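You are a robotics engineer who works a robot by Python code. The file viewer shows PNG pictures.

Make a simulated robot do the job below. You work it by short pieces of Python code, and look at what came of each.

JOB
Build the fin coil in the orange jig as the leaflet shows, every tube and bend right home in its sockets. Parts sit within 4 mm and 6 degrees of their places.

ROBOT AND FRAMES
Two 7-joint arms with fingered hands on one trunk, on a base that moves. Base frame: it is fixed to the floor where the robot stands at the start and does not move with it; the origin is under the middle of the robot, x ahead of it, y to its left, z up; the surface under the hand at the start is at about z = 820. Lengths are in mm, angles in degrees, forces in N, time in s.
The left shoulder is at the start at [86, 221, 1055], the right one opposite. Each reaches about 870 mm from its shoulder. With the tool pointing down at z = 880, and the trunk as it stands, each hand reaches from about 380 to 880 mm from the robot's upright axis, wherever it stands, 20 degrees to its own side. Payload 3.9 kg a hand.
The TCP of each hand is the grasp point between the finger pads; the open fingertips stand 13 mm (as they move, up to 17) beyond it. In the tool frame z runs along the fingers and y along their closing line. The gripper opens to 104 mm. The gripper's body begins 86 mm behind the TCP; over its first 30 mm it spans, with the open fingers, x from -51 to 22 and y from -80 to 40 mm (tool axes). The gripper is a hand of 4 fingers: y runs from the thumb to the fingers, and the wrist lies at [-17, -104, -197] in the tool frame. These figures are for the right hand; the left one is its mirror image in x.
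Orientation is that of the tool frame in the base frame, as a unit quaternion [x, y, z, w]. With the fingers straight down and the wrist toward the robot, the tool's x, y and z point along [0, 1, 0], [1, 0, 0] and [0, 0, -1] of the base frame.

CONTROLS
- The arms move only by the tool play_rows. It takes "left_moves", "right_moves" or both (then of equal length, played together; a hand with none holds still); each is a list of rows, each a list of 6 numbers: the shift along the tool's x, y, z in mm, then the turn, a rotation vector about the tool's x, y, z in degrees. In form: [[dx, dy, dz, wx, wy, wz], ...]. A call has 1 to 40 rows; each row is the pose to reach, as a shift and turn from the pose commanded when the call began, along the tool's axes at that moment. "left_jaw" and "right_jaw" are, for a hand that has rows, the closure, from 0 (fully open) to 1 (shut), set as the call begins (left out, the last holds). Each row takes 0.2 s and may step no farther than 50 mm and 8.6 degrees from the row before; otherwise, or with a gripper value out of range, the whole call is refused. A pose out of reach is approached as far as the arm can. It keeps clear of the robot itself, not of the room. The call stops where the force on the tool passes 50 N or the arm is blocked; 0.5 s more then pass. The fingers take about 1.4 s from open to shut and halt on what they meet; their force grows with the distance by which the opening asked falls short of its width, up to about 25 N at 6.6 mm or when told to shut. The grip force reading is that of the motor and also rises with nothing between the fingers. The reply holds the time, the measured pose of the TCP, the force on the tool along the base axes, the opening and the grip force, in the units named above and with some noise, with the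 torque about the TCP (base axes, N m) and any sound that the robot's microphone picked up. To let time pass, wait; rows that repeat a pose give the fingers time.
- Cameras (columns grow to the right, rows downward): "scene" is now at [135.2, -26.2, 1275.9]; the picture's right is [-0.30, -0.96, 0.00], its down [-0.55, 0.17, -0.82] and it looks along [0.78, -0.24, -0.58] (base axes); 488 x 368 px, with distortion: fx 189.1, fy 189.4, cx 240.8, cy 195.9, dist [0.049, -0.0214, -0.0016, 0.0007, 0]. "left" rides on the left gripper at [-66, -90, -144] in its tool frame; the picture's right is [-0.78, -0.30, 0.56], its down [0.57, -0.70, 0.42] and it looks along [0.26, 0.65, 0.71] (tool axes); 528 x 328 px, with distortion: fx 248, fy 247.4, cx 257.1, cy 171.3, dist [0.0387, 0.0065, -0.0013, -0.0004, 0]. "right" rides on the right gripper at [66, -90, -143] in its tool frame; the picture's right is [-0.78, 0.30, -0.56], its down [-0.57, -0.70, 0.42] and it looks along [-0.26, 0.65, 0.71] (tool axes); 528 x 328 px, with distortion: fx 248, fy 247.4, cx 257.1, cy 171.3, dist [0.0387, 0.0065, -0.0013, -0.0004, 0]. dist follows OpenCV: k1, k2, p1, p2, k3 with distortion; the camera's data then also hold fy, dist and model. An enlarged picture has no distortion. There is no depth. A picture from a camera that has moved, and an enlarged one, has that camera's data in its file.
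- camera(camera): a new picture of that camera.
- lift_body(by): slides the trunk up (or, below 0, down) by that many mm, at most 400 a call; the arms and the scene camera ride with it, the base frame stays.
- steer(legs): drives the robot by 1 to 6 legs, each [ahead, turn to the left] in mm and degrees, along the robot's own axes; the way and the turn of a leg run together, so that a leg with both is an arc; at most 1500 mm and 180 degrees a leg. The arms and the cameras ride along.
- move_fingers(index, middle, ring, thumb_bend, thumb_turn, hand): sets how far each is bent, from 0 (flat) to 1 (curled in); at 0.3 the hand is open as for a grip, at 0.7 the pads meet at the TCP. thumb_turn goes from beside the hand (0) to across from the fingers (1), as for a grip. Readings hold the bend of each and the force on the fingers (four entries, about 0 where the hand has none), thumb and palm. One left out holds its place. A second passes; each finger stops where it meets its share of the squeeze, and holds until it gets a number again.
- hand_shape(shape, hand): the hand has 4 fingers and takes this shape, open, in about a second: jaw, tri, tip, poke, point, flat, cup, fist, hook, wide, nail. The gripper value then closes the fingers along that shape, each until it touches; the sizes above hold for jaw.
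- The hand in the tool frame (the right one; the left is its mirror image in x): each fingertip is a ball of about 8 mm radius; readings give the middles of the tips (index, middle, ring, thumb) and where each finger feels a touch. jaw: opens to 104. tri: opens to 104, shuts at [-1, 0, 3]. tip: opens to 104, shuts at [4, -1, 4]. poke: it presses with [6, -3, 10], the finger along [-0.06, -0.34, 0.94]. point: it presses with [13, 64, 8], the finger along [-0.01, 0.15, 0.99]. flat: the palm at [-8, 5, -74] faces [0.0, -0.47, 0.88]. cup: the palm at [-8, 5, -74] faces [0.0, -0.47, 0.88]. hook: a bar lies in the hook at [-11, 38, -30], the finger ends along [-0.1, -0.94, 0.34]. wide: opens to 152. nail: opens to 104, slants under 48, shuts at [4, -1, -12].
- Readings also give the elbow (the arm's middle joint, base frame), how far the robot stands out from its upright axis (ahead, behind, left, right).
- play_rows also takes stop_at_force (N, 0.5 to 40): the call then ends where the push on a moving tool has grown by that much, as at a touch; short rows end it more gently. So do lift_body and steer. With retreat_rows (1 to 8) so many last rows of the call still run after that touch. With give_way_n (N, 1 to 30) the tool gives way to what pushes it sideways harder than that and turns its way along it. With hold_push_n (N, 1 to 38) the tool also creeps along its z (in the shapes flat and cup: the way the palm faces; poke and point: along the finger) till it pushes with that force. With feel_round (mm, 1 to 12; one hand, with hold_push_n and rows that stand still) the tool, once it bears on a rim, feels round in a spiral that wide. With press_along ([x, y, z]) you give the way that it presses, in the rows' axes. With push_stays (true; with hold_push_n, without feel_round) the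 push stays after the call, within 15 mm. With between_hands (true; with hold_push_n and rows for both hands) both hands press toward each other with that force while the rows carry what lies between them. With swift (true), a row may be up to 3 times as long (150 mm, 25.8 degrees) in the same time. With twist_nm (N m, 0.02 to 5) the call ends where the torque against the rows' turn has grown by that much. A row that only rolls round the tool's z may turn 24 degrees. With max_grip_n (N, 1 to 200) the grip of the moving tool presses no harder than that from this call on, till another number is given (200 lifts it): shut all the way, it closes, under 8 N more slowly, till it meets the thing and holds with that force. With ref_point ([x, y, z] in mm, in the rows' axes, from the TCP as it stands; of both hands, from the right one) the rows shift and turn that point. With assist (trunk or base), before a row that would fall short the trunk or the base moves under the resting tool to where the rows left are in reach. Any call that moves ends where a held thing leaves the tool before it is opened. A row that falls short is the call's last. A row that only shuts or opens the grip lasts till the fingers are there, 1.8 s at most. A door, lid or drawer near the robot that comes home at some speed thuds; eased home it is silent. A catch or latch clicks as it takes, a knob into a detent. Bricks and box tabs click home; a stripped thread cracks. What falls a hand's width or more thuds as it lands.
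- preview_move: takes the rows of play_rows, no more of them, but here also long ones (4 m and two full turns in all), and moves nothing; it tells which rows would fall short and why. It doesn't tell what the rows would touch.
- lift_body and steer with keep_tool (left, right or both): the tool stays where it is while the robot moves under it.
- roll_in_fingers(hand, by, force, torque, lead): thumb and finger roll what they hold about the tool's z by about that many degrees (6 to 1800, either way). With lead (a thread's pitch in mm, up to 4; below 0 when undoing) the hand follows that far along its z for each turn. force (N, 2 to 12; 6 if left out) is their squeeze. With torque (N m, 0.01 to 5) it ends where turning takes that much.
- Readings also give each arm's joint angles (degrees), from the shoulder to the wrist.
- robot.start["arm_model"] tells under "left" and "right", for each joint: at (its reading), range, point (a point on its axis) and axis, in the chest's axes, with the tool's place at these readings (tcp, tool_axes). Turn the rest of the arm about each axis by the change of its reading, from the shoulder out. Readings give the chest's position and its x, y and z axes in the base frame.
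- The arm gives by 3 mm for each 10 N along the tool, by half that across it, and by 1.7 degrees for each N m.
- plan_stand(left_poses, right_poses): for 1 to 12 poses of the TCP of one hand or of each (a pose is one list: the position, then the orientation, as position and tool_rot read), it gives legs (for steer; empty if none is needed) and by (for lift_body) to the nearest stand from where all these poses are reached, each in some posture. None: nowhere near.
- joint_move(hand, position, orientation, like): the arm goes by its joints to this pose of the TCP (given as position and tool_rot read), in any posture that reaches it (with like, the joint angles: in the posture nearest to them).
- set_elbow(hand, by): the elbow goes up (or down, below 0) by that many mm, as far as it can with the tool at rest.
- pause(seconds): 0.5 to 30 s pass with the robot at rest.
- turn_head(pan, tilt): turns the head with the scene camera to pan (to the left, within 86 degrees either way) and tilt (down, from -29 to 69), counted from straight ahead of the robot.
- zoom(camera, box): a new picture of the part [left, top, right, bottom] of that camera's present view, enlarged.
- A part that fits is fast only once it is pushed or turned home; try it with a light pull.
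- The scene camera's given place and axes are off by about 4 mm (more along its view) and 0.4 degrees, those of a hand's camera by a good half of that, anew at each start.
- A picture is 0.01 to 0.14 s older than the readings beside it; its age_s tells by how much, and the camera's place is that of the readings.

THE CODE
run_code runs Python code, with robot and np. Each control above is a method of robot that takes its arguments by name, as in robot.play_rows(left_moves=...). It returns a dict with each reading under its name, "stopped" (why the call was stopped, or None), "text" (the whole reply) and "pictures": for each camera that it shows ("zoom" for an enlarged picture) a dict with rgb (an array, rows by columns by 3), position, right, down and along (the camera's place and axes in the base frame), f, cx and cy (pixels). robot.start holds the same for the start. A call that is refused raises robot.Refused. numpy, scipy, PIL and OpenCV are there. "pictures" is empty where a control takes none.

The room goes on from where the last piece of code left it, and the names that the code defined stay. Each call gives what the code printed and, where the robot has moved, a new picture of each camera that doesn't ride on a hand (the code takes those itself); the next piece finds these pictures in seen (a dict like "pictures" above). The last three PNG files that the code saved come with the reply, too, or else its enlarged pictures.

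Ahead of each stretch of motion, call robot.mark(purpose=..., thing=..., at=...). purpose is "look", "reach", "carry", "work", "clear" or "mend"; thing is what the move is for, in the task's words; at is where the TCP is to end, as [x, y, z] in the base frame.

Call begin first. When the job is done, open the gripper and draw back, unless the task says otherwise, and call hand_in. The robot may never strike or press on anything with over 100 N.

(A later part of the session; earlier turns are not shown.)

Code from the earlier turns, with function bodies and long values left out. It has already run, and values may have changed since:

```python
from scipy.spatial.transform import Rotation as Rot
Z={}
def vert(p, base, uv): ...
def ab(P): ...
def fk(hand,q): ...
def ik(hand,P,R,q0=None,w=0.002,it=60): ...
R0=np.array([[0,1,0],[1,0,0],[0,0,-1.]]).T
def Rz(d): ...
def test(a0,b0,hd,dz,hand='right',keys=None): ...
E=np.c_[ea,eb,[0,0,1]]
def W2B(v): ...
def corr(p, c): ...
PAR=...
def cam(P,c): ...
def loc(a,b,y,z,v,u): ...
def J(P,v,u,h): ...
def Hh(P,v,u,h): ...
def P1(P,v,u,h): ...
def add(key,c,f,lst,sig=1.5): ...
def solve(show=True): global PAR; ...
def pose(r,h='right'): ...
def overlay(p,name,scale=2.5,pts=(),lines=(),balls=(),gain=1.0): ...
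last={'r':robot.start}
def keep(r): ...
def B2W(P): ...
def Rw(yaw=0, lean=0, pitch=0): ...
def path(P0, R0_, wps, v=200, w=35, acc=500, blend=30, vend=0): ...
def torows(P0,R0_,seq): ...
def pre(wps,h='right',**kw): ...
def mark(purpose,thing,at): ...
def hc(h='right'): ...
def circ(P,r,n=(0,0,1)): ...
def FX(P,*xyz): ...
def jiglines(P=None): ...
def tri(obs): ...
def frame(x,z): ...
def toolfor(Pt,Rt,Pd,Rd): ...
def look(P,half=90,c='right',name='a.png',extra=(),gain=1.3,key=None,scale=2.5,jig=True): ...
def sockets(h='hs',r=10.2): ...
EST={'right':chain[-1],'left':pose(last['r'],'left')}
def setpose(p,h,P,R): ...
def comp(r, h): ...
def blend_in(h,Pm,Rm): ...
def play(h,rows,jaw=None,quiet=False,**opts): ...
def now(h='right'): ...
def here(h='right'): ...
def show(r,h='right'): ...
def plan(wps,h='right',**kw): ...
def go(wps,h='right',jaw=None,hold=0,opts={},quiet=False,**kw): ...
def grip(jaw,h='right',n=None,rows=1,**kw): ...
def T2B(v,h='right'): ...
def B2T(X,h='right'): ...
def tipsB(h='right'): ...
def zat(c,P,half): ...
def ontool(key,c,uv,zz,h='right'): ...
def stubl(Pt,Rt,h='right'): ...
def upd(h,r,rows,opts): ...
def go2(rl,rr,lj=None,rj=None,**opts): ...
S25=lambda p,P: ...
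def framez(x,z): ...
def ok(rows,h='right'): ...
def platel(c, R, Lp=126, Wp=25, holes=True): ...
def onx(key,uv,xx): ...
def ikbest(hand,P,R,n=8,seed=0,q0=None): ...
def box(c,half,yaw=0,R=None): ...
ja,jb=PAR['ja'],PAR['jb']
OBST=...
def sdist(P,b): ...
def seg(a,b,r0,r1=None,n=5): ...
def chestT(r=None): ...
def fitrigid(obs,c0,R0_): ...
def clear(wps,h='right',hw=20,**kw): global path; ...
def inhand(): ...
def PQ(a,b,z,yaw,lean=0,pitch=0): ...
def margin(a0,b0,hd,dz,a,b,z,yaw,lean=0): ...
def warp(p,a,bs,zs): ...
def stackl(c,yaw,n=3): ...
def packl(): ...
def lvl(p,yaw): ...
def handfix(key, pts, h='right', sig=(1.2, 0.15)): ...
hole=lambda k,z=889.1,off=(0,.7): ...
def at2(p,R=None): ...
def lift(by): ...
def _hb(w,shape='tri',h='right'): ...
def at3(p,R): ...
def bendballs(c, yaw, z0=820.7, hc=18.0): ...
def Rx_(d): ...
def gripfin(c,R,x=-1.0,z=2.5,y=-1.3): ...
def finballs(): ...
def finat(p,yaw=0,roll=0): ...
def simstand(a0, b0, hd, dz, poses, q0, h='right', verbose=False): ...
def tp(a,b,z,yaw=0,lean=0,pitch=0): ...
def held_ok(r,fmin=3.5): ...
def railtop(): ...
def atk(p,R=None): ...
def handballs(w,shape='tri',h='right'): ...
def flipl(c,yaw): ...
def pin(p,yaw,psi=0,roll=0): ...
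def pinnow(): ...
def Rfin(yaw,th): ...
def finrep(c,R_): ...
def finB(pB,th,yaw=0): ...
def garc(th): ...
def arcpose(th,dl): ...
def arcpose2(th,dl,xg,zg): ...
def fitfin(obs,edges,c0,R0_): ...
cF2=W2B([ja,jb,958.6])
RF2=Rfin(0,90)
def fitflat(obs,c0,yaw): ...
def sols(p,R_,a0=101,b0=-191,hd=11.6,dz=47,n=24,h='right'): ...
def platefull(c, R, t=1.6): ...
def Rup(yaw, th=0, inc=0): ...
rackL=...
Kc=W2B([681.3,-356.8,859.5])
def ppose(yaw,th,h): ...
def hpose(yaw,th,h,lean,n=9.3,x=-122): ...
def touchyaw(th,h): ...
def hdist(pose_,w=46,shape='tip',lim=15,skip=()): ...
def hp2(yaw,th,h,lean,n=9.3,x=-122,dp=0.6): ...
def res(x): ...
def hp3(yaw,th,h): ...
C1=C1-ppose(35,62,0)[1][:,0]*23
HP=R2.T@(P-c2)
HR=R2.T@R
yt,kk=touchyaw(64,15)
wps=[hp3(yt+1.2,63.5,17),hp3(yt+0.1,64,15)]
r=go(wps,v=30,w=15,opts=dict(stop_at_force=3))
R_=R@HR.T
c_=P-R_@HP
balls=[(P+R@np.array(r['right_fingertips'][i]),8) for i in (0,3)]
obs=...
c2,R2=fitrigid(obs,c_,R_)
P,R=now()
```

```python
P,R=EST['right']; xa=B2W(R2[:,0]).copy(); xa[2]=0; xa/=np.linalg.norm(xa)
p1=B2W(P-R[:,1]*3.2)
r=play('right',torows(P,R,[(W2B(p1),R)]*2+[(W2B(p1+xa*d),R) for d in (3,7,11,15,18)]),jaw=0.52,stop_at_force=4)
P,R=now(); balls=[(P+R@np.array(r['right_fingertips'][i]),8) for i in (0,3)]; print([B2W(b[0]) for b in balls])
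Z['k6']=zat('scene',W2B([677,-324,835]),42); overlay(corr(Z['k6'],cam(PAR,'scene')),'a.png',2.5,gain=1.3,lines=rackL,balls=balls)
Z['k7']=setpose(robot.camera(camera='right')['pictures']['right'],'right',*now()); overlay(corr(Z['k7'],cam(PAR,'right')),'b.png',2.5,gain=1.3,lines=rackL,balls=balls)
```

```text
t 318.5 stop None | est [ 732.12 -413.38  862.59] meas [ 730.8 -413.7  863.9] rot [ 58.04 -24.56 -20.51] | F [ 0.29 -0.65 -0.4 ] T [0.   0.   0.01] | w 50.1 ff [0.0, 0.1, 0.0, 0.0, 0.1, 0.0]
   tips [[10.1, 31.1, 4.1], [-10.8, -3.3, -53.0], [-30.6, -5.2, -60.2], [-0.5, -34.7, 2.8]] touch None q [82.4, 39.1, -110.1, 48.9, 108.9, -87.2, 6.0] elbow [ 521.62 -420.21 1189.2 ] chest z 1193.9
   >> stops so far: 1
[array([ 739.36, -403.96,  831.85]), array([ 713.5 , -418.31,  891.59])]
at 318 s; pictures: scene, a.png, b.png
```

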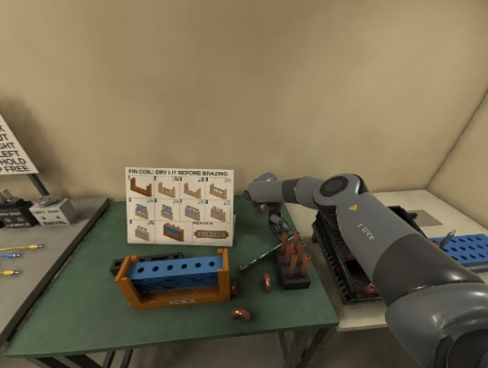

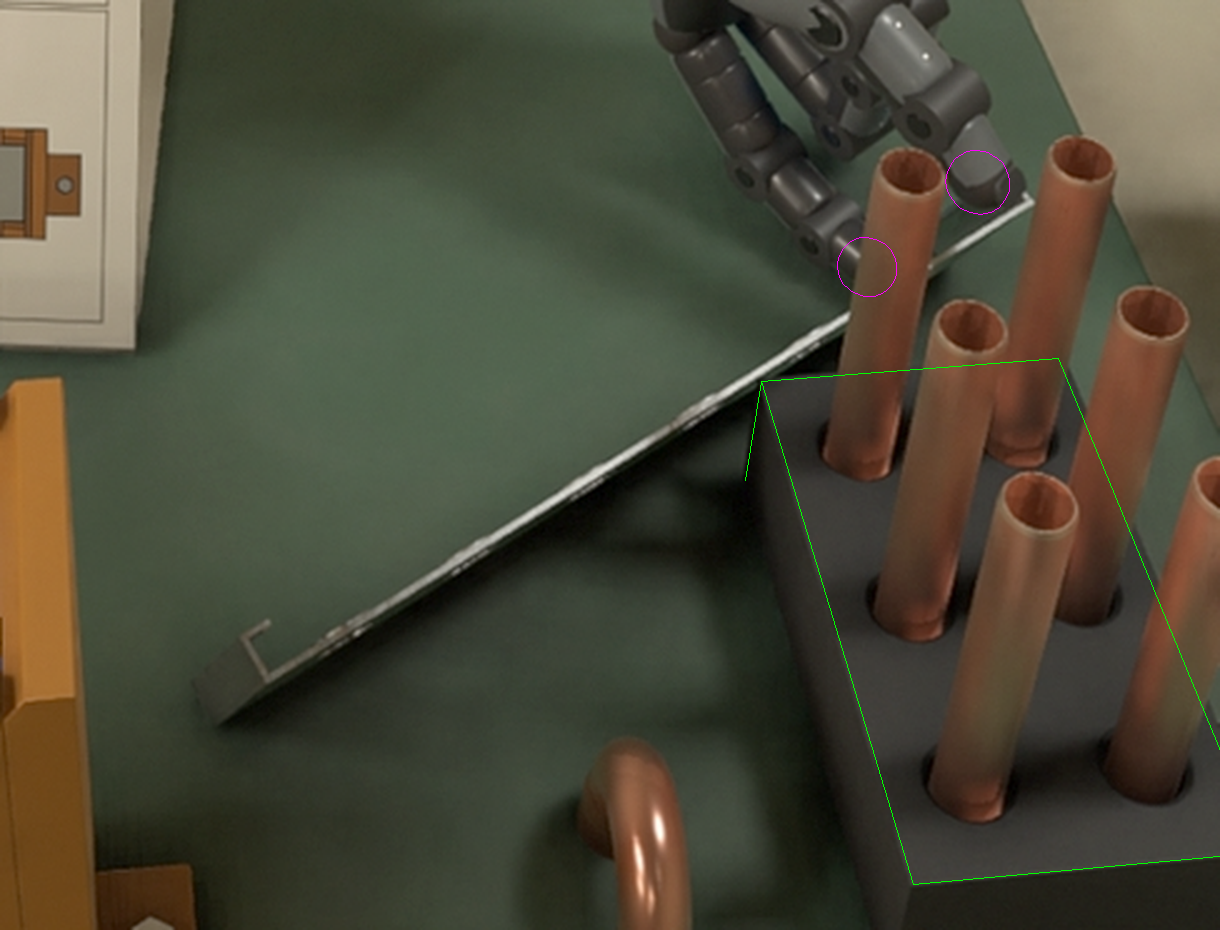

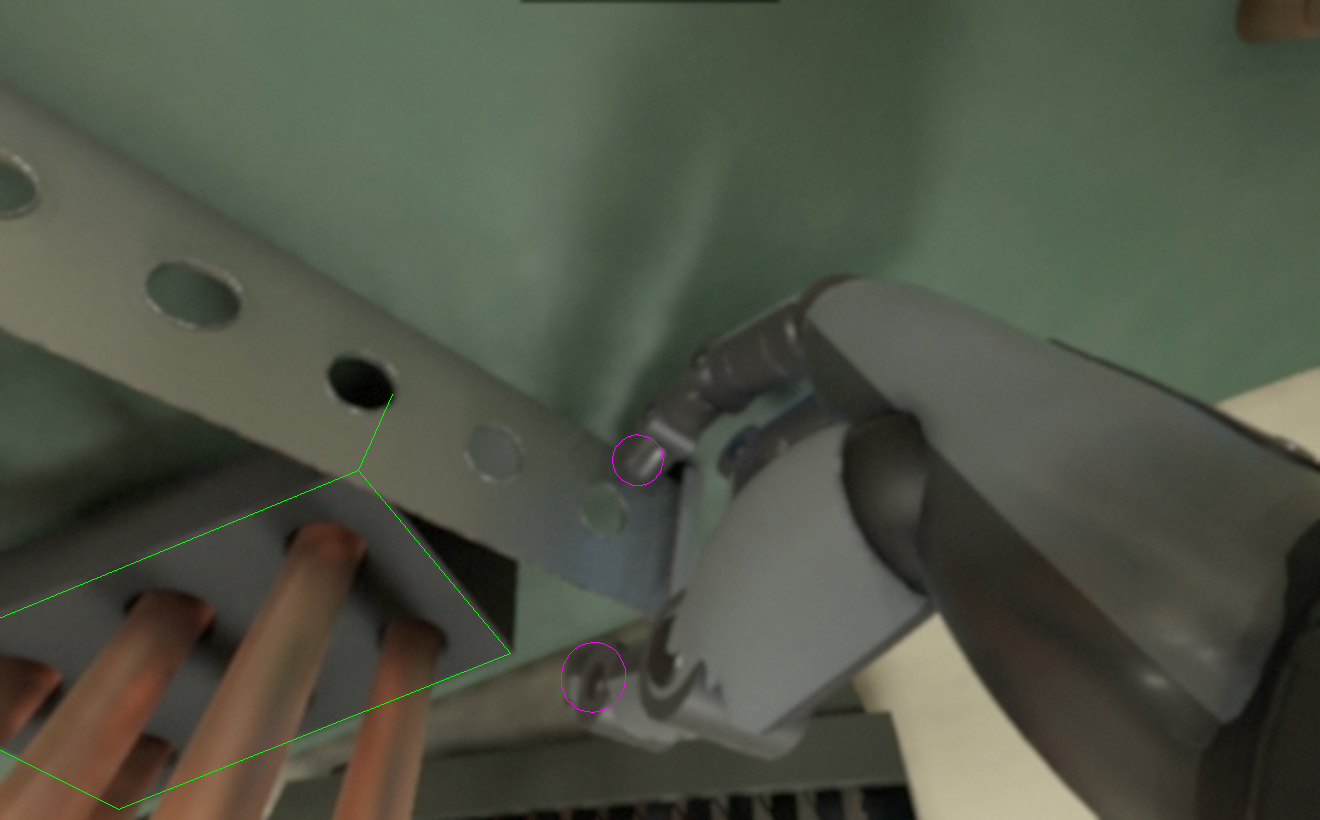

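```python
obs=[('k6','scene',(269,682),(126,25,0)),('k6','scene',(222,724),(126,-25,0)),('k6','scene',(267,620),(118,25,11.57)),('k6','scene',(1034,202),(-126,25,0)),('k7','right',(603,510),(-95,0,2)),('k7','right',(495,453),(-57,0,2)),('k7','right',(361,382),(-19,0,2)),('k7','right',(194,294),(19,0,2))]
cL,RL=fitrigid(obs,c2,R2); xl=B2W(RL[:,0]); yawL=np.degrees(np.arctan2(xl[1],xl[0]))-90; thL=np.degrees(np.arccos(RL[2,2]))
print(B2W(cL),B2W(cL+RL@np.array([126,-25,0])),B2W(cL+RL@np.array([-126,-25,0])),RL.T@(Kc-cL),yawL,thL)
def facegrip(c,R_,x,y,dpitch=0,lean=0,t=1.6):
    # thumb on the smooth face, fingers on the feet side; tool x along the plate, tool z toward its lower edge
    Rh=np.c_[R_[:,0],R_[:,2],-R_[:,1]]@Rx_(dpitch)@Rot.from_euler('y',-lean,degrees=True).as_matrix()
    return (B2W(c+R_@np.array([x,y,t/2])-Rh@np.array([-0.8,-0.5,3.5])),Rh)
for x in (10,20,30):
  for dp,ln in ((0,0),(10,0),(20,0),(20,15),(26,0),(26,15)):
    ps=facegrip(cL,RL,x,15,dp,ln); print(x,dp,ln,ps[0].round(),Rot.from_matrix((E@R0).T@ps[1]).as_rotvec(degrees=True).round(),hdist(ps,24,'tri',lim=12))
```

```text
rms px 2.8357846621649525
[ 675.99 -327.35  842.82] [ 622.76 -212.51  820.93] [ 748.09 -431.12  819.73] [-28.11  19.52  -1.68] 29.82579624164714 64.07229833418187
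10 0 0 [ 665. -321.  860.] [-25.   7. -29.] {('rack', 'thumb'): 8.6, ('tube0', 'ring'): -3.4, ('tube0', 'palm'): -15.3, ('tube1', 'thumb'): -2.6, ('tube1', 'palm'): -15.4, ('tube1', 'wrist'): -17.6, ('tube2', 'palm'): -3.6, ('tube2', 'wrist'): -22.6, ('tube4', 'palm'): -5.4, ('tube4', 'wrist'): -6.4, ('tube5', 'wrist'): -21.7}
10 10 0 [ 665. -321.  860.] [-15.   4. -30.] {('rack', 'thumb'): 11.7, ('tube0', 'ring'): 1.2, ('tube0', 'palm'): -14.9, ('tube1', 'thumb'): 3.2, ('tube1', 'palm'): -16.0, ('tube1', 'wrist'): -27.1, ('tube2', 'palm'): 11.9, ('tube2', 'wrist'): -10.3, ('tube4', 'palm'): 2.6, ('tube4', 'wrist'): -2.2, ('tube5', 'wrist'): -1.7}
10 20 0 [ 666. -321.  860.] [ -6.   2. -30.] {('tube0', 'ring'): 6.7, ('tube0', 'palm'): -12.5, ('tube0', 'wrist'): 0.2, ('tube1', 'thumb'): 11.3, ('tube1', 'palm'): -2.7, ('tube1', 'wrist'): -14.9, ('tube4', 'wrist'): 11.1}
10 20 15 [ 665. -320.  860.] [-10. -13. -29.] {('tube0', 'palm'): 11.9, ('tube1', 'palm'): 5.5, ('tube1', 'wrist'): 1.5, ('tube2', 'wrist'): 11.8}
10 26 0 [ 666. -321.  860.] [  0.   0. -30.] {('tube0', 'ring'): 11.5, ('tube0', 'palm'): -6.3, ('tube0', 'wrist'): -3.0, ('tube1', 'palm'): 8.5, ('tube1', 'wrist'): -5.8}
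10 26 15 [ 666. -320.  860.] [ -4. -14. -30.] {('tube1', 'wrist'): 9.9}
20 0 0 [ 660. -313.  860.] [-25.   7. -29.] {('tube0', 'ring'): 5.4, ('tube0', 'palm'): -6.7, ('tube1', 'thumb'): 6.1, ('tube1', 'palm'): -15.1, ('tube1', 'wrist'): -12.7, ('tube2', 'palm'): -1.9, ('tube2', 'wrist'): -30.6, ('tube4', 'palm'): 4.0, ('tube4', 'wrist'): 3.5, ('tube5', 'wrist'): -13.1}
20 10 0 [ 660. -313.  860.] [-15.   4. -30.] {('tube0', 'ring'): 9.9, ('tube0', 'palm'): -6.2, ('tube1', 'thumb'): 11.9, ('tube1', 'palm'): -15.5, ('tube1', 'wrist'): -24.9, ('tube2', 'wrist'): -12.1, ('tube4', 'palm'): 11.2, ('tube4', 'wrist'): 6.7, ('tube5', 'wrist'): 3.7}
20 20 0 [ 661. -312.  860.] [ -6.   2. -30.] {('tube0', 'palm'): -5.0, ('tube0', 'wrist'): 5.6, ('tube1', 'palm'): -1.3, ('tube1', 'wrist'): -12.5, ('tube2', 'wrist'): 10.6}
20 20 15 [ 660. -311.  860.] [-10. -13. -29.] {('tube1', 'wrist'): 9.4}
20 26 0 [ 661. -312.  860.] [  0.   0. -30.] {('tube0', 'palm'): -2.3, ('tube0', 'wrist'): 2.9, ('tube1', 'palm'): 9.9, ('tube1', 'wrist'): -3.7}
20 26 15 [ 661. -311.  860.] [ -4. -14. -30.] {}
30 0 0 [ 655. -304.  860.] [-25.   7. -29.] {('bend2', 'thumb'): 11.7, ('tube0', 'palm'): 2.2, ('tube1', 'palm'): -16.9, ('tube1', 'wrist'): -7.7, ('tube2', 'palm'): -4.2, ('tube2', 'wrist'): -32.0, ('tube5', 'wrist'): -4.7}
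30 10 0 [ 655. -304.  860.] [-15.   4. -30.] {('tube0', 'palm'): 2.5, ('tube1', 'palm'): -16.0, ('tube1', 'wrist'): -18.3, ('tube2', 'palm'): 11.6, ('tube2', 'wrist'): -12.9, ('tube5', 'wrist'): 10.6}
30 20 0 [ 656. -304.  860.] [ -6.   2. -30.] {('tube0', 'palm'): 2.9, ('tube1', 'palm'): -3.4, ('tube1', 'wrist'): -7.3, ('tube2', 'wrist'): 9.3}
30 20 15 [ 655. -303.  860.] [-10. -13. -29.] {}
30 26 0 [ 656. -303.  860.] [  0.   0. -30.] {('tube0', 'palm'): 4.5, ('tube0', 'wrist'): 10.3, ('tube1', 'palm'): 8.2, ('tube1', 'wrist'): 1.2}
30 26 15 [ 656. -303.  860.] [ -4. -14. -30.] {}
at 318 s; pictures: none, as the robot has not moved
```

```python
lowc=cL+RL@np.array([0,-25,0]); lowc[2]=820.7
RV=Rup(yawL,92); cV=lowc+RV@np.array([0,25,0])
for x,ln in ((10,0),(10,10),(15,8),(20,0),(20,10)):
    ps=facegrip(cV,RV,x,14.5,0,ln); print(x,ln,ps[0].round(),'open',hdist(ps,52,'tri',lim=15),'shut',hdist(ps,4,'tri',lim=15))
xg,lg=15,8
gpos=facegrip(cV,RV,xg,14.5,0,lg); GPp=RV.T@(W2B(gpos[0])-cV); GRp=RV.T@gpos[1]
def jpose(al,dv=0,dz=0,side=1):
    # plate over the jig, al = roll from lying feet down; its low edge at the front (side 1) or at the back (side -1)
    R_=Rup(0 if side==1 else 180,180-al); a=np.radians(al)
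    foot=W2B([ja+side*(-25.6+11.57*np.sin(a)+dv),jb,958.6+dz]); return foot-R_@np.array([0,-25,11.57]),R_
def hj(c,R_): return (B2W(c+R_@GPp),R_@GRp)
for side in (1,-1):
  for al in (60,45,30,20):
    ps=hj(*jpose(al,side=side)); print(side,al,ps[0].round(),hdist(ps,4,'tri',lim=12))
    print('    ',[t for t in sols(*ps,dz=147,n=8) if t[1][2]<0 and t[1][5]<0][:1])
```

```text
10 0 [ 682. -311.  864.] open {('tube0', 'palm'): 5.9, ('tube0', 'wrist'): 1.5, ('tube1', 'wrist'): 13.4} shut {('tube0', 'palm'): 5.9, ('tube0', 'wrist'): 1.5, ('tube1', 'wrist'): 13.4}
10 10 [ 682. -311.  863.] open {} shut {}
15 8 [ 680. -306.  863.] open {} shut {}
20 0 [ 678. -302.  864.] open {('tube0', 'palm'): 9.1, ('tube0', 'wrist'): 7.0, ('tube1', 'wrist'): 14.8} shut {('tube0', 'palm'): 9.1, ('tube0', 'wrist'): 7.0, ('tube1', 'wrist'): 14.8}
20 10 [ 677. -302.  863.] open {} shut {}
1 60 [ 564.  -26. 1001.] {}
     [(34, array([105.,  33., -90.,  99., 100., -81.,  92.]), array([ 509., -353., 1301.]))]
1 45 [572. -26. 996.] {}
     [(27, array([ 98.,  29., -86.,  84., 110., -88.,  78.]), array([ 516., -341., 1267.]))]
1 30 [579. -26. 989.] {('coil', 'index'): 9.3, ('coil', 'middle'): 8.9}
     [(18, array([ 93.,  21., -82.,  65., 117., -97.,  67.]), array([ 514., -311., 1230.]))]
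1 20 [582. -26. 983.] {('coil', 'index'): 1.5, ('coil', 'middle'): 0.8}
     [(9, array([  90.,   13.,  -78.,   47.,  119., -106.,   59.]), array([ 503., -277., 1204.]))]
-1 60 [ 570.  -58. 1001.] {}
     [(33, array([ 93.,  43., -78., 111., 104., -77., -88.]), array([ 518., -417., 1261.]))]
-1 45 [561. -58. 996.] {}
     [(22, array([ 98.,  43., -87., 122.,  88., -71., -74.]), array([ 514., -413., 1286.]))]
-1 30 [555. -58. 989.] {('coil', 'index'): 9.3, ('coil', 'middle'): 8.9}
     [(15, array([101.,  40., -96., 129.,  68., -73., -59.]), array([ 513., -394., 1292.]))]
-1 20 [552. -58. 983.] {('coil', 'index'): 1.5, ('coil', 'middle'): 0.8}
     [(13, array([ 103.,   36., -102.,  131.,   56.,  -77.,  -50.]), array([ 513., -371., 1291.]))]
at 318 s; pictures: none, as the robot has not moved
```

```python
OBST['plate2']=(B2W(cL+RL@np.array([0,0,1.5])),np.array([126,25,1.5]),E.T@RL)
OBST['plate2end']=(B2W(cL+RL@np.array([-122,0,5.8])),np.array([4,25,5.8]),E.T@RL)
P,R=EST['right']; p1=B2W(P-R[:,2]*24)+[0,0,4]
hov=(gpos[0]+[0,0,42],gpos[1])
wps=[(p1,R),((p1+hov[0])/2+[14,8,30],Rw(27,4,32)),hov]
print(clear(wps,hw=33,shape='tip',v=150,w=40,lim=14))
print(hdist(hov,104,'tri',lim=20))
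print(clear(wps+[gpos],hw=34,shape='tri',v=150,w=40,lim=14))
```

```text
10 rows; near: {('table', 'index'): (7.7, 0), ('plate2', 'index'): (9.5, 0), ('plate2end', 'index'): (13.6, 0)} | end q [  90.   84. -117.  126.   36.  -39.   70.]
True
{('tube1', 'thumb'): 19.4}
12 rows; near: {('table', 'index'): (6.1, 0), ('table', 'middle'): (7.8, 0), ('plate2', 'index'): (8.4, 0), ('plate2', 'middle'): (9.8, 0), ('plate2end', 'index'): (12.8, 0), ('plate2end', 'middle'): (1.2, 0), ('plate2', 'thumb'): (1.4, 11)} | end q [  84.   80. -117.  122.   28.  -37.   77.]
True
at 318 s; pictures: scene
```

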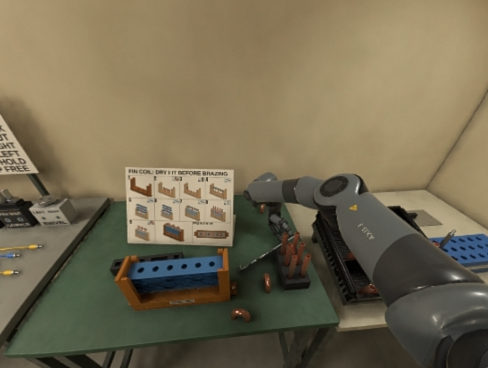

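```python
mark('mend','second grey plate',gpos[0])
r=go(wps,v=150,w=40)
r=keep(robot.hand_shape(shape='tri',hand='right')); show(r)
P,R=now(); balls=[(P+R@np.array(r['right_fingertips'][i]),8) for i in (0,1,3)]
Z['l1']=zat('scene',W2B([677,-324,865]),48); overlay(corr(Z['l1'],cam(PAR,'scene')),'a.png',2.5,gain=1.3,lines=platefull(cL,RL)+rackL,balls=balls)
Z['l2']=setpose(robot.camera(camera='right')['pictures']['right'],'right',*now()); overlay(corr(Z['l2'],cam(PAR,'right')),'b.png',2.5,gain=1.3,lines=platefull(cL,RL)+rackL,balls=balls)
```

```text
t 321.1 stop None | est [ 680.38 -306.52  905.78] meas [ 680.85 -307.67  905.8 ] rot [ -0.2   -8.33 -29.93] | F [-0.08  0.29  1.1 ] T [0.01 0.02 0.  ] | w 49.8 ff [0.0, 0.1, 0.1, 0.0, 0.1, 0.0]
   tips [[10.1, 31.1, 4.1], [-10.9, -4.0, -45.9], [-29.6, -6.7, -54.2], [1.0, -33.5, 3.5]] touch None q [92.0, 83.8, -119.4, 126.3, 36.1, -38.0, 71.3] elbow [ 419.45 -597.7  1283.2 ] chest z 1194.4
   >> stops so far: 1
t 322.0 stop None | est [ 680.38 -306.52  905.78] meas [ 679.77 -306.42  905.4 ] rot [ -0.2   -8.33 -29.93] | F [-0.03  0.1   0.  ] T [ 0.   -0.01  0.02] | w 95.2 ff [0.1, 0.1, 0.1, 0.0, 0.1, 0.0]
   tips [[12.0, 57.8, 2.8], [-10.7, 56.4, 3.7], [-29.6, -6.7, -54.2], [-0.2, -59.1, 0.1]] touch None q [91.9, 83.8, -119.4, 126.2, 36.2, -38.0, 71.3] elbow [ 417.13 -597.21 1281.1 ] chest z 1194.3
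   >> stops so far: 1
at 323 s; pictures: scene, a.png, b.png
```

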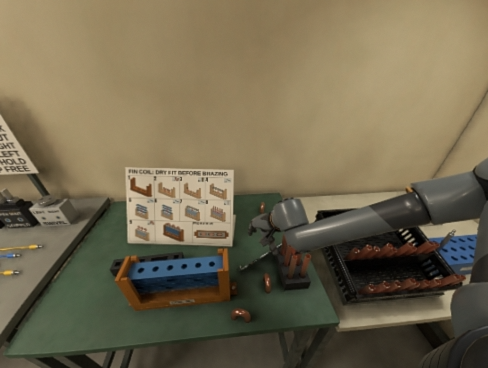

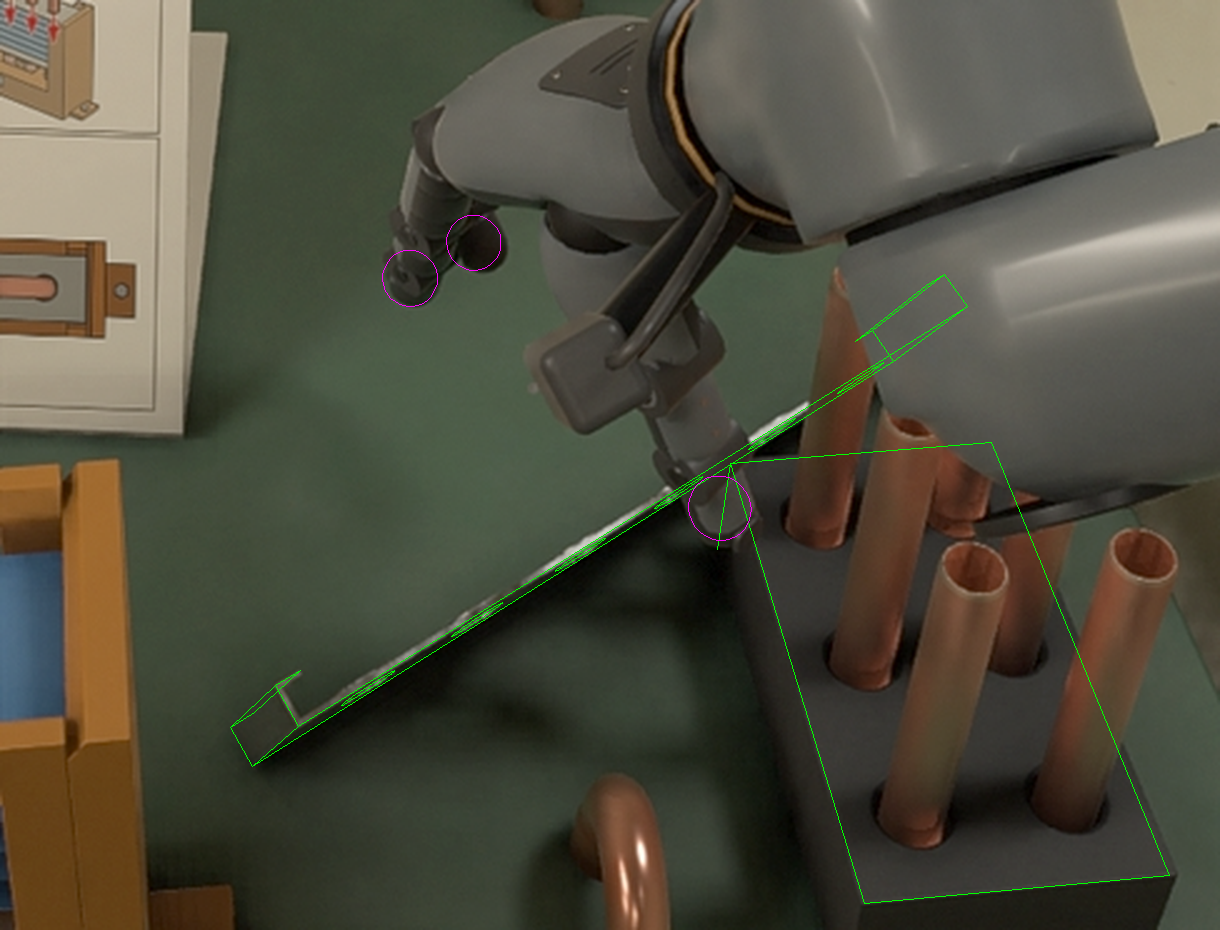

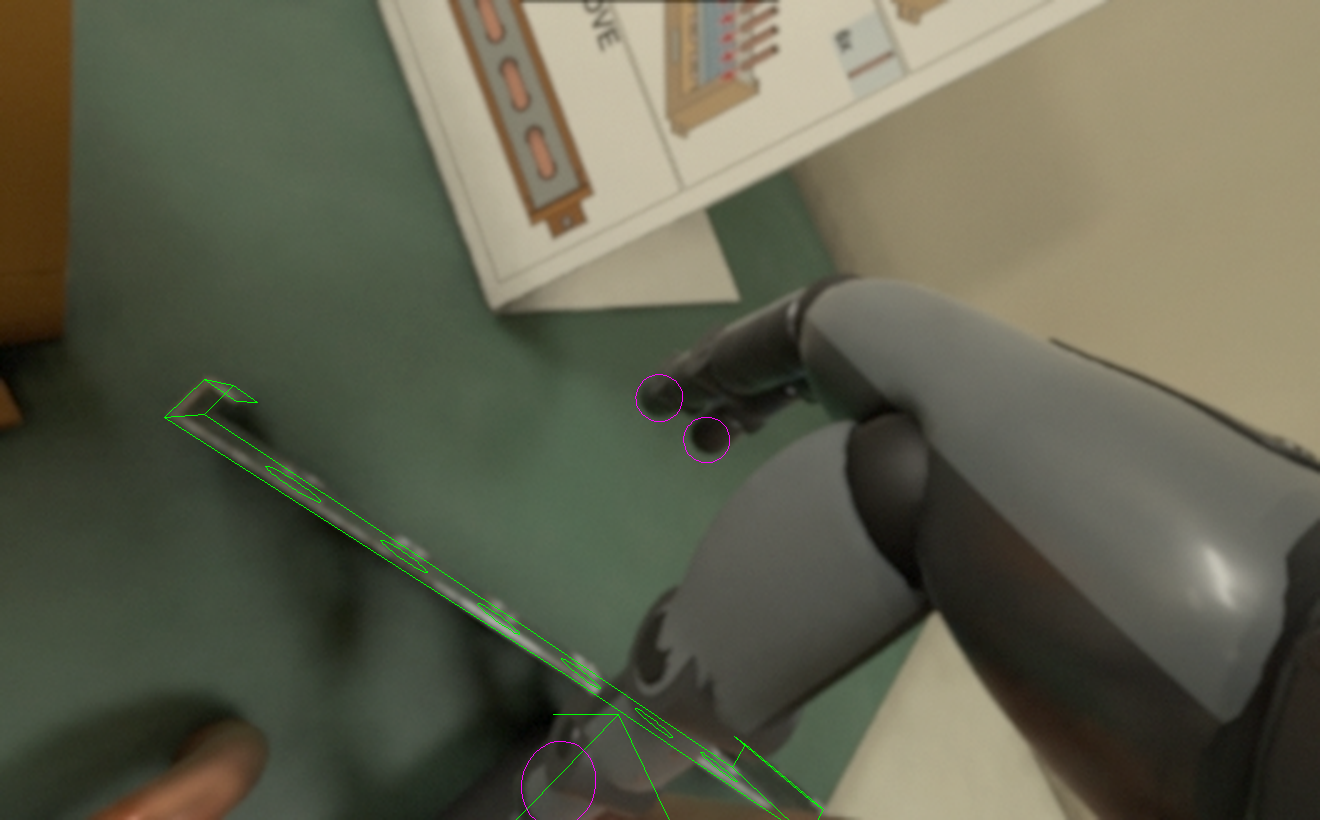

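```python
print(clear([gpos],hw=39,shape='tri',v=60,lim=14))
r=go([gpos],jaw=0.40,v=50,opts=dict(stop_at_force=4))
if r['stopped'] is None:
    r=grip(0.62,n=20,rows=1)
    r=grip(0.80,rows=1)
    r=grip(1.0,rows=3)
P,R=now(); balls=[(P+R@np.array(r['right_fingertips'][i]),8) for i in (0,1,3)]
Z['l3']=zat('scene',W2B([677,-304,855]),45); overlay(corr(Z['l3'],cam(PAR,'scene')),'a.png',2.5,gain=1.3,lines=platefull(cV,RV)+rackL,balls=balls)
Z['l4']=setpose(robot.camera(camera='right')['pictures']['right'],'right',*now()); overlay(corr(Z['l4'],cam(PAR,'right')),'b.png',2.5,gain=1.3,lines=platefull(cV,RV)+rackL,balls=balls)
```

```text
5 rows; near: {('plate2', 'thumb'): (6.2, 3)} | end q [  85.   80. -119.  122.   27.  -36.   78.]
True
t 326.8 stop None | est [ 679.6  -306.35  863.97] meas [ 679.27 -306.87  864.4 ] rot [ -0.08  -8.32 -29.9 ] | F [ 0.29 -0.65 -0.1 ] T [-0.02  0.    0.01] | w 63.4 ff [0.1, 0.0, 0.1, 0.0, 0.0, 0.0]
   tips [[9.5, 39.3, 3.9], [-10.3, 39.6, 4.4], [-29.6, -6.7, -54.2], [1.0, -40.0, 1.9]] touch None q [84.5, 80.1, -117.9, 122.1, 27.8, -36.5, 77.1] elbow [ 433.14 -590.62 1257.2 ] chest z 1194.3
   >> stops so far: 1
t 328.3 stop None | est [ 679.49 -306.44  864.32] meas [ 679.23 -307.09  864.6 ] rot [ -0.09  -8.3  -29.85] | F [-0.18 -0.25 -0.02] T [-0.    0.01 -0.01] | w 36.3 ff [0.0, 0.1, 0.0, 0.0, 0.2, 0.0]
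   tips [[9.0, 26.4, 3.9], [-10.7, 26.9, 3.8], [-29.6, -6.7, -54.2], [-0.3, -28.2, 2.5]] touch None q [84.5, 80.1, -117.9, 122.1, 27.8, -36.5, 77.1] elbow [ 434.57 -595.3  1257.  ] chest z 1194.3
   >> stops so far: 1
t 329.6 stop None | est [ 679.43 -306.48  864.51] meas [ 679.21 -306.99  864.6 ] rot [ -0.09  -8.29 -29.83] | F [-0.18 -0.23  0.03] T [ 0.02  0.02 -0.03] | w 18.7 ff [0.0, 0.0, 0.0, 0.1, 0.0, 0.0]
   tips [[7.7, 16.3, 3.4], [-11.0, 17.1, 3.4], [-29.6, -6.7, -54.2], [-0.6, -16.5, 2.3]] touch None q [84.5, 80.1, -117.9, 122.1, 27.8, -36.5, 77.1] elbow [ 434.57 -595.3  1257.  ] chest z 1194.3
   >> stops so far: 1
t 331.9 stop None | est [ 679.42 -306.47  864.58] meas [ 679.3  -306.97  864.5 ] rot [ -0.1   -8.29 -29.83] | F [0.16 0.01 0.17] T [ 0.03 -0.03  0.03] | w 0.0 ff [9.6, 7.7, 0.1, 0.0, 17.1, 0.0]
   tips [[7.7, 3.5, 4.3], [-11.5, 3.2, 2.7], [-30.1, -7.6, -61.3], [0.1, -9.1, 2.5]] touch [[6.8, -1.6, 2.6], [-11.1, -2.4, 3.3], None, [-0.6, -3.8, 2.5]] q [84.5, 80.1, -117.9, 122.1, 27.7, -36.5, 77.1] elbow [ 434.57 -595.3  1257.  ] chest z 1194.3
   >> stops so far: 1
at 332 s; pictures: scene, a.png, b.png
```

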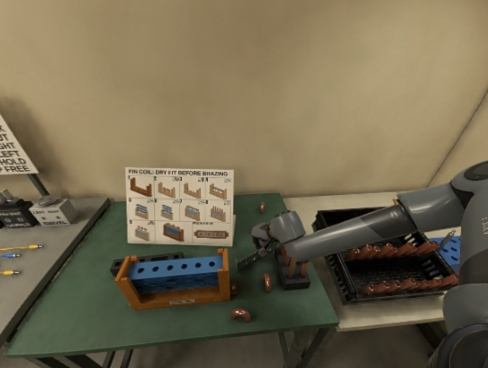

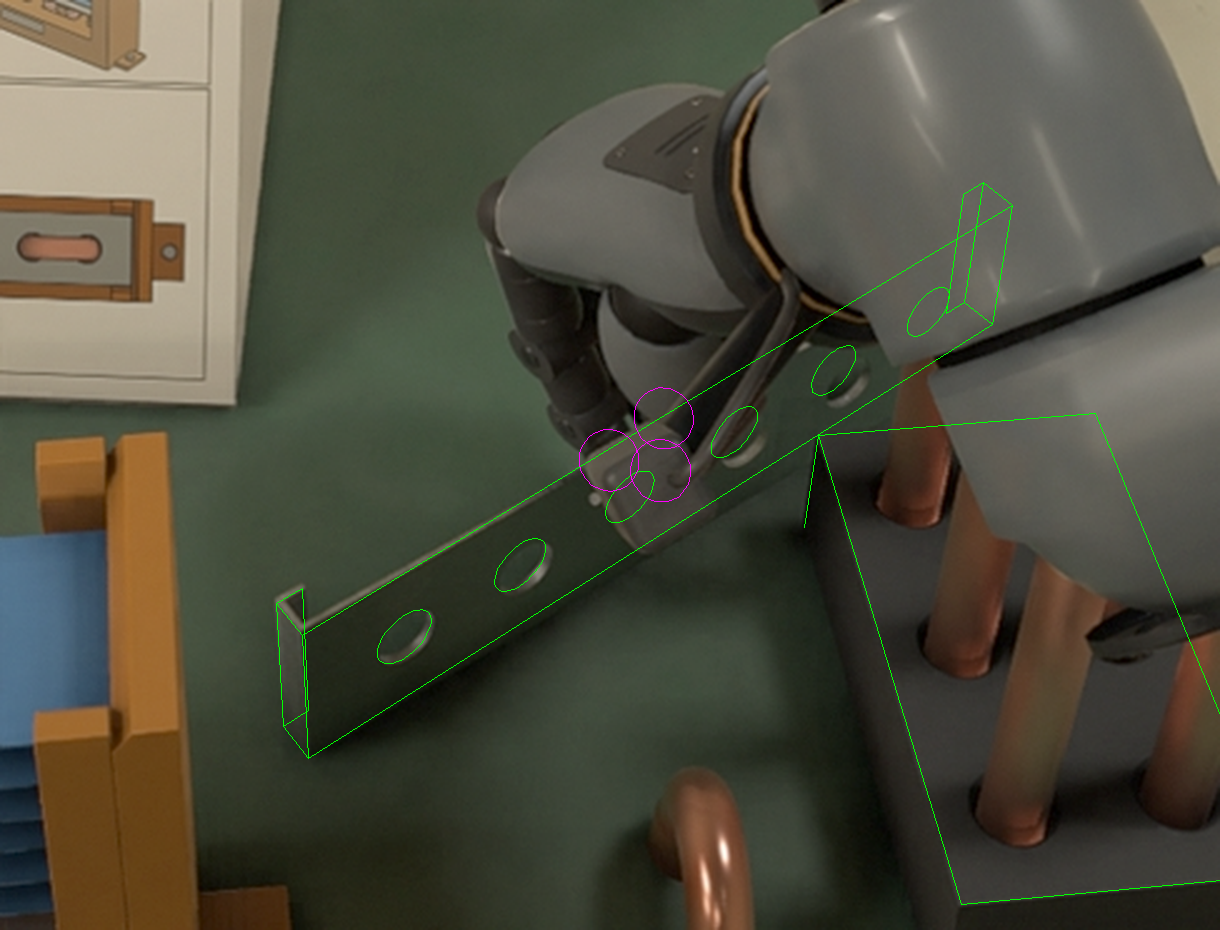

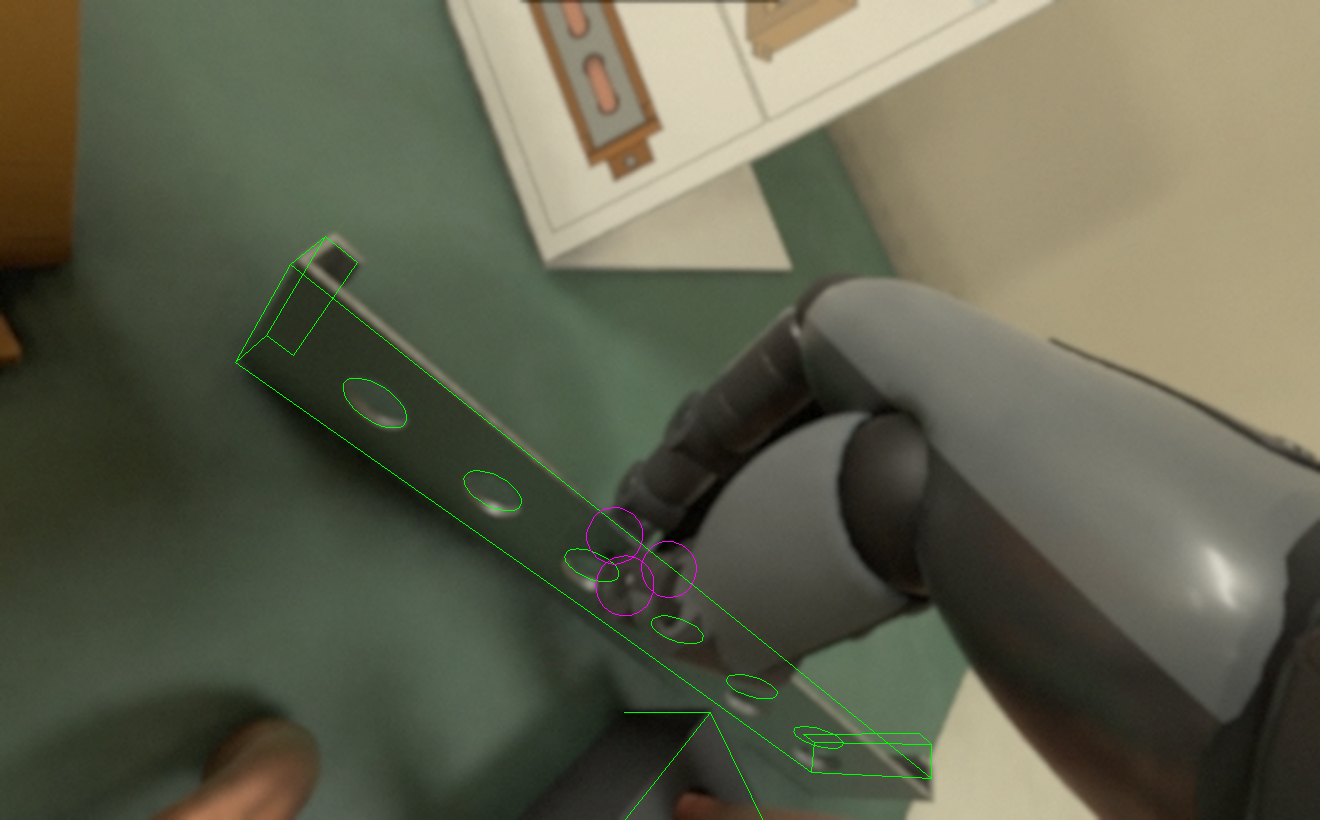

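```python
OBST.pop('plate2'); OBST.pop('plate2end')
mark('carry','second grey plate',(579,-26,989))
P,R=now(); PtP=R.T@(cV-P); RtP=R.T@RV
r=go([(here()+[3,2,45],EST['right'][1])],v=70)
P,R=now(); balls=[(P+R@np.array(r['right_fingertips'][i]),8) for i in (0,1,3)]
Z['l5']=zat('scene',inhand()[0],48); overlay(corr(Z['l5'],cam(PAR,'scene')),'a.png',2.5,gain=1.3,lines=platefull(*inhand()),balls=balls)
Z['l6']=setpose(robot.camera(camera='right')['pictures']['right'],'right',*now()); overlay(corr(Z['l6'],cam(PAR,'right')),'b.png',2.5,gain=1.5)
```

```text
t 333.3 stop None | est [ 682.42 -304.66  909.05] meas [ 681.7  -304.42  909.7 ] rot [ -0.1   -8.25 -29.86] | F [-0.34  0.11 -2.2 ] T [0.01 0.01 0.  ] | w 0.0 ff [9.7, 7.4, 0.0, 0.0, 17.0, 0.0]
   tips [[7.7, 3.5, 4.3], [-11.5, 3.2, 2.7], [-29.4, -4.6, -63.8], [0.1, -9.1, 2.5]] touch [[6.8, -1.3, 2.2], [-10.6, -1.5, 2.6], None, [0.1, -3.7, 2.7]] q [93.1, 83.6, -119.7, 126.2, 37.4, -38.1, 70.8] elbow [ 419.39 -596.36 1280.4 ] chest z 1191.9
   >> stops so far: 1
at 333 s; pictures: scene, a.png, b.png
```

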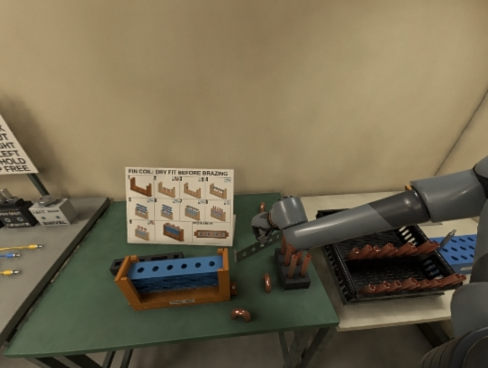

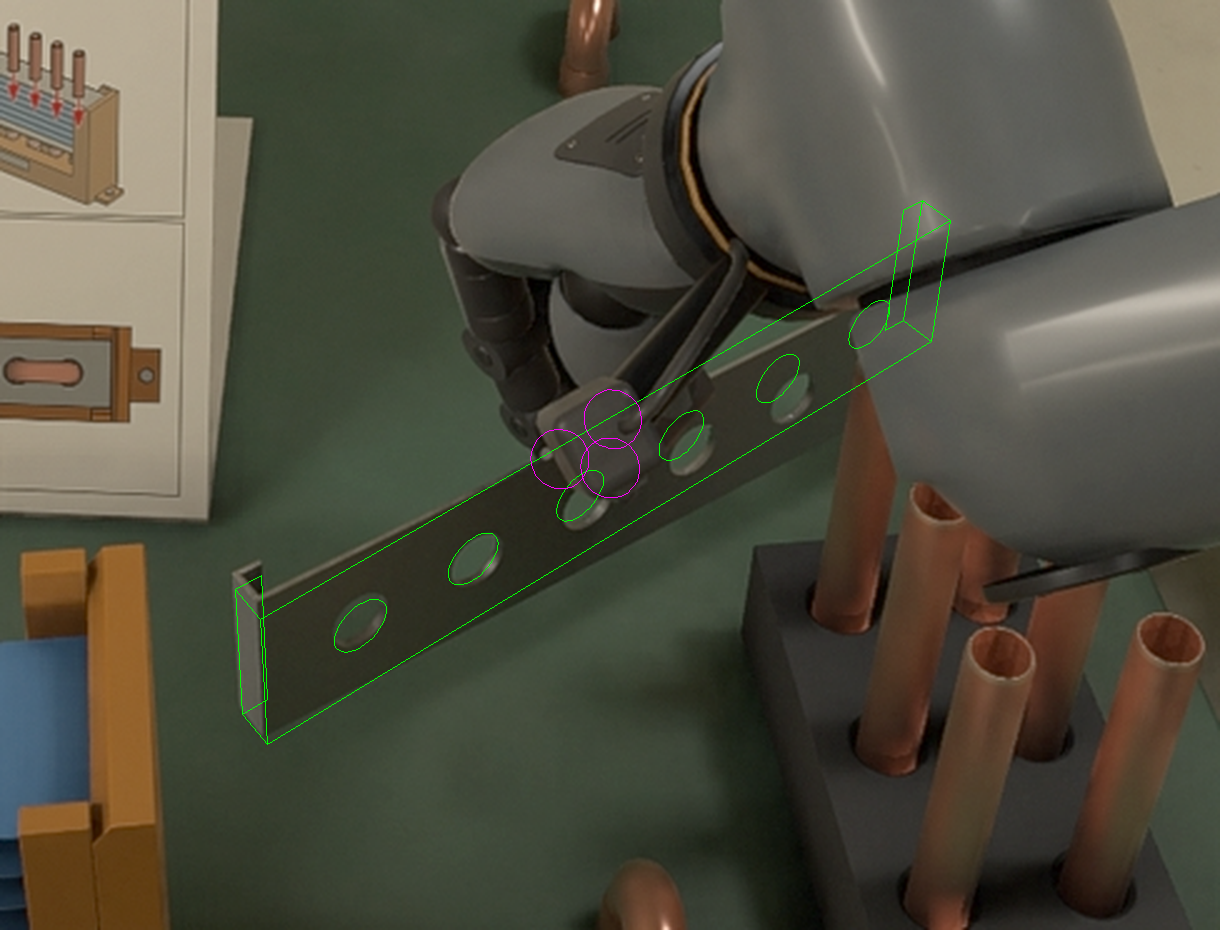

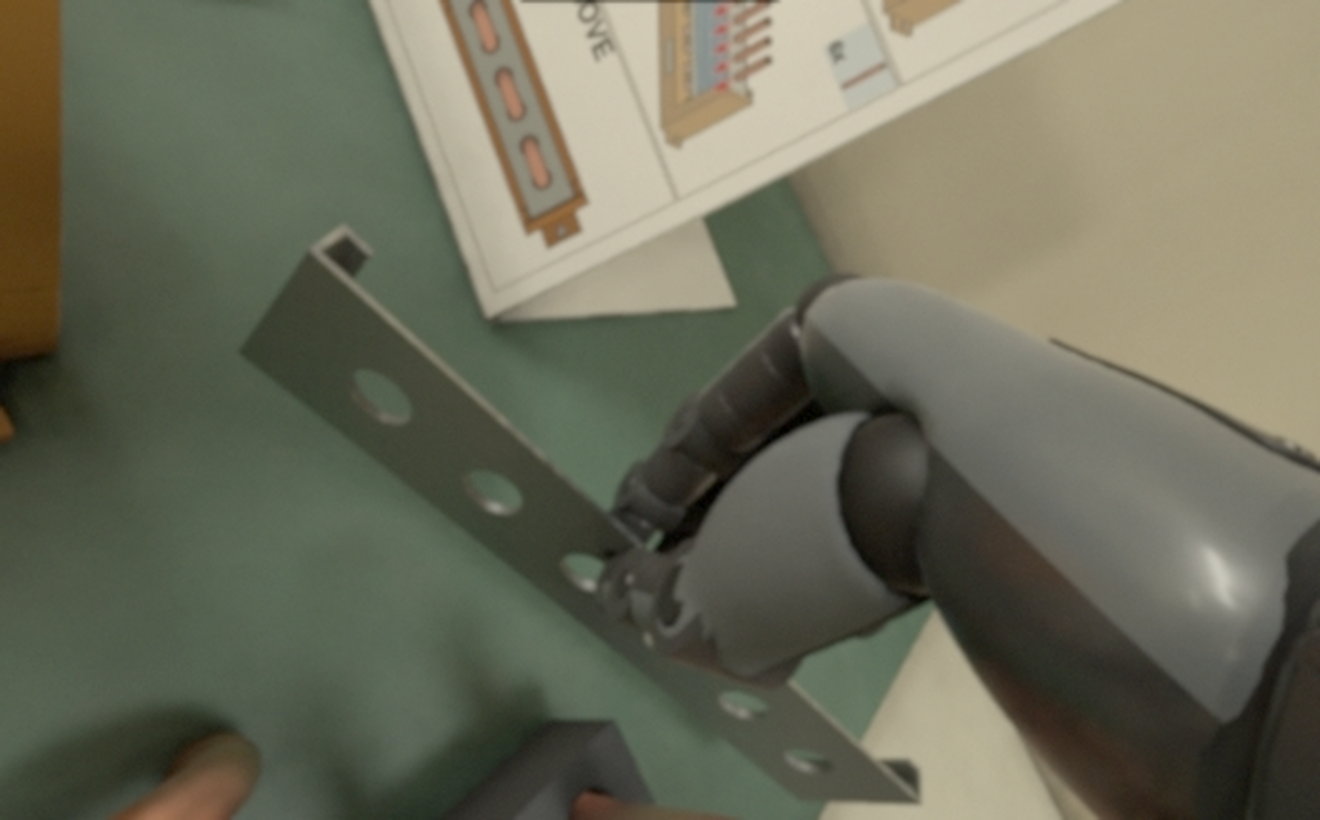

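```python
obs=[('l6','right',uv,pt) for uv,pt in (((310,250),(126,25,0)),((240,351),(126,-25,0)),((346,225),(126,25,11.57)),((919,803),(-126,25,0)),((381,397),(95,0,0)),((494,492),(57,0,0)),((743,705),(-57,0,0)),((808,761),(-95,0,0)))]+[('l5','scene',uv,pt) for uv,pt in (((257,604),(126,25,0)),((266,734),(126,-25,0)),((692,451),(-19,0,0)),((791,398),(-57,0,0)))]
c2,R2=fitrigid(obs,*inhand()); P,R=now(); print(R.T@(c2-P)-PtP,Rot.from_matrix(inhand()[1].T@R2).as_rotvec(degrees=True))
PtP=R.T@(c2-P); RtP=R.T@R2
for i in (0,1,3): print(R2.T@(P+R@np.array(last['r']['right_fingertips'][i])-c2))
def hj(c,R_): Rh=R_@RtP.T; return (B2W(c-Rh@PtP),Rh)
def pat(p,yaw,th): return hj(W2B(p),Rup(yaw,th))
wps=[pat((700,-300,960),30,95),pat((672,-240,1022),22,105),pat((620,-110,1034),6,128),hj(*jpose(35,dz=40)),hj(*jpose(35,dz=25))]
print(clear(wps,hw=10,held=finballs(),v=160,w=30,lim=20))
```

```text
rms px 1.5702608171350554
[ 0.17 -3.59  0.57] [ 2.4  -2.54  1.96]
[24.02 13.7   6.36]
[ 5.38 18.58  6.67]
[16.3  16.27 -6.03]
15 rows; near: {('wallL', 'held'): (6.8, 14), ('wallR', 'held'): (6.8, 14), ('rail1-1', 'held'): (9.4, 14), ('rail-1-1', 'held'): (9.4, 14)} | end q [107.  25. -95.  72. 127. -87.  65.]
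True
at 333 s; pictures: scene
```

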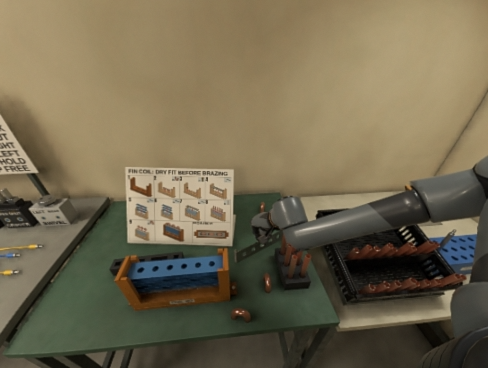

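```python
wps[-1]=hj(*jpose(35,dz=29))
r=go(wps,v=160,w=30,opts=dict(max_grip_n=24))
P,R=now(); balls=[(P+R@np.array(r['right_fingertips'][i]),8) for i in (0,1,3)]
Z['m1']=zat('scene',inhand()[0]-[0,0,15],70); overlay(corr(Z['m1'],cam(PAR,'scene')),'a.png',2.5,gain=1.3,lines=platefull(*inhand())+railtop(),balls=balls)
Z['m2']=setpose(robot.camera(camera='right')['pictures']['right'],'right',*now()); overlay(corr(Z['m2'],cam(PAR,'right')),'b.png',2.5,gain=1.3,lines=platefull(*inhand())+railtop()+platel(cF2,RF2))
```

```text
t 336.8 stop None | est [ 579.11  -24.99 1019.59] meas [ 578.64  -25.52 1019.2 ] rot [52.44 -7.99 -6.74] | F [ 0.43  0.33 -0.8 ] T [ 0.02 -0.04 -0.05] | w 0.0 ff [12.1, 8.8, 0.1, 0.0, 19.8, 0.0]
   tips [[7.9, 2.9, 2.9], [-11.5, 3.2, 2.7], [-29.4, -4.6, -63.8], [0.1, -9.1, 2.5]] touch [[7.5, -1.7, 3.0], [-10.6, -2.4, 2.6], None, [-0.1, -2.6, 2.0]] q [106.1, 24.7, -93.8, 71.7, 126.3, -88.3, 65.1] elbow [ 506.28 -311.28 1297.  ] chest z 1191.6
   >> stops so far: 1
at 337 s; pictures: scene, a.png, b.png
```

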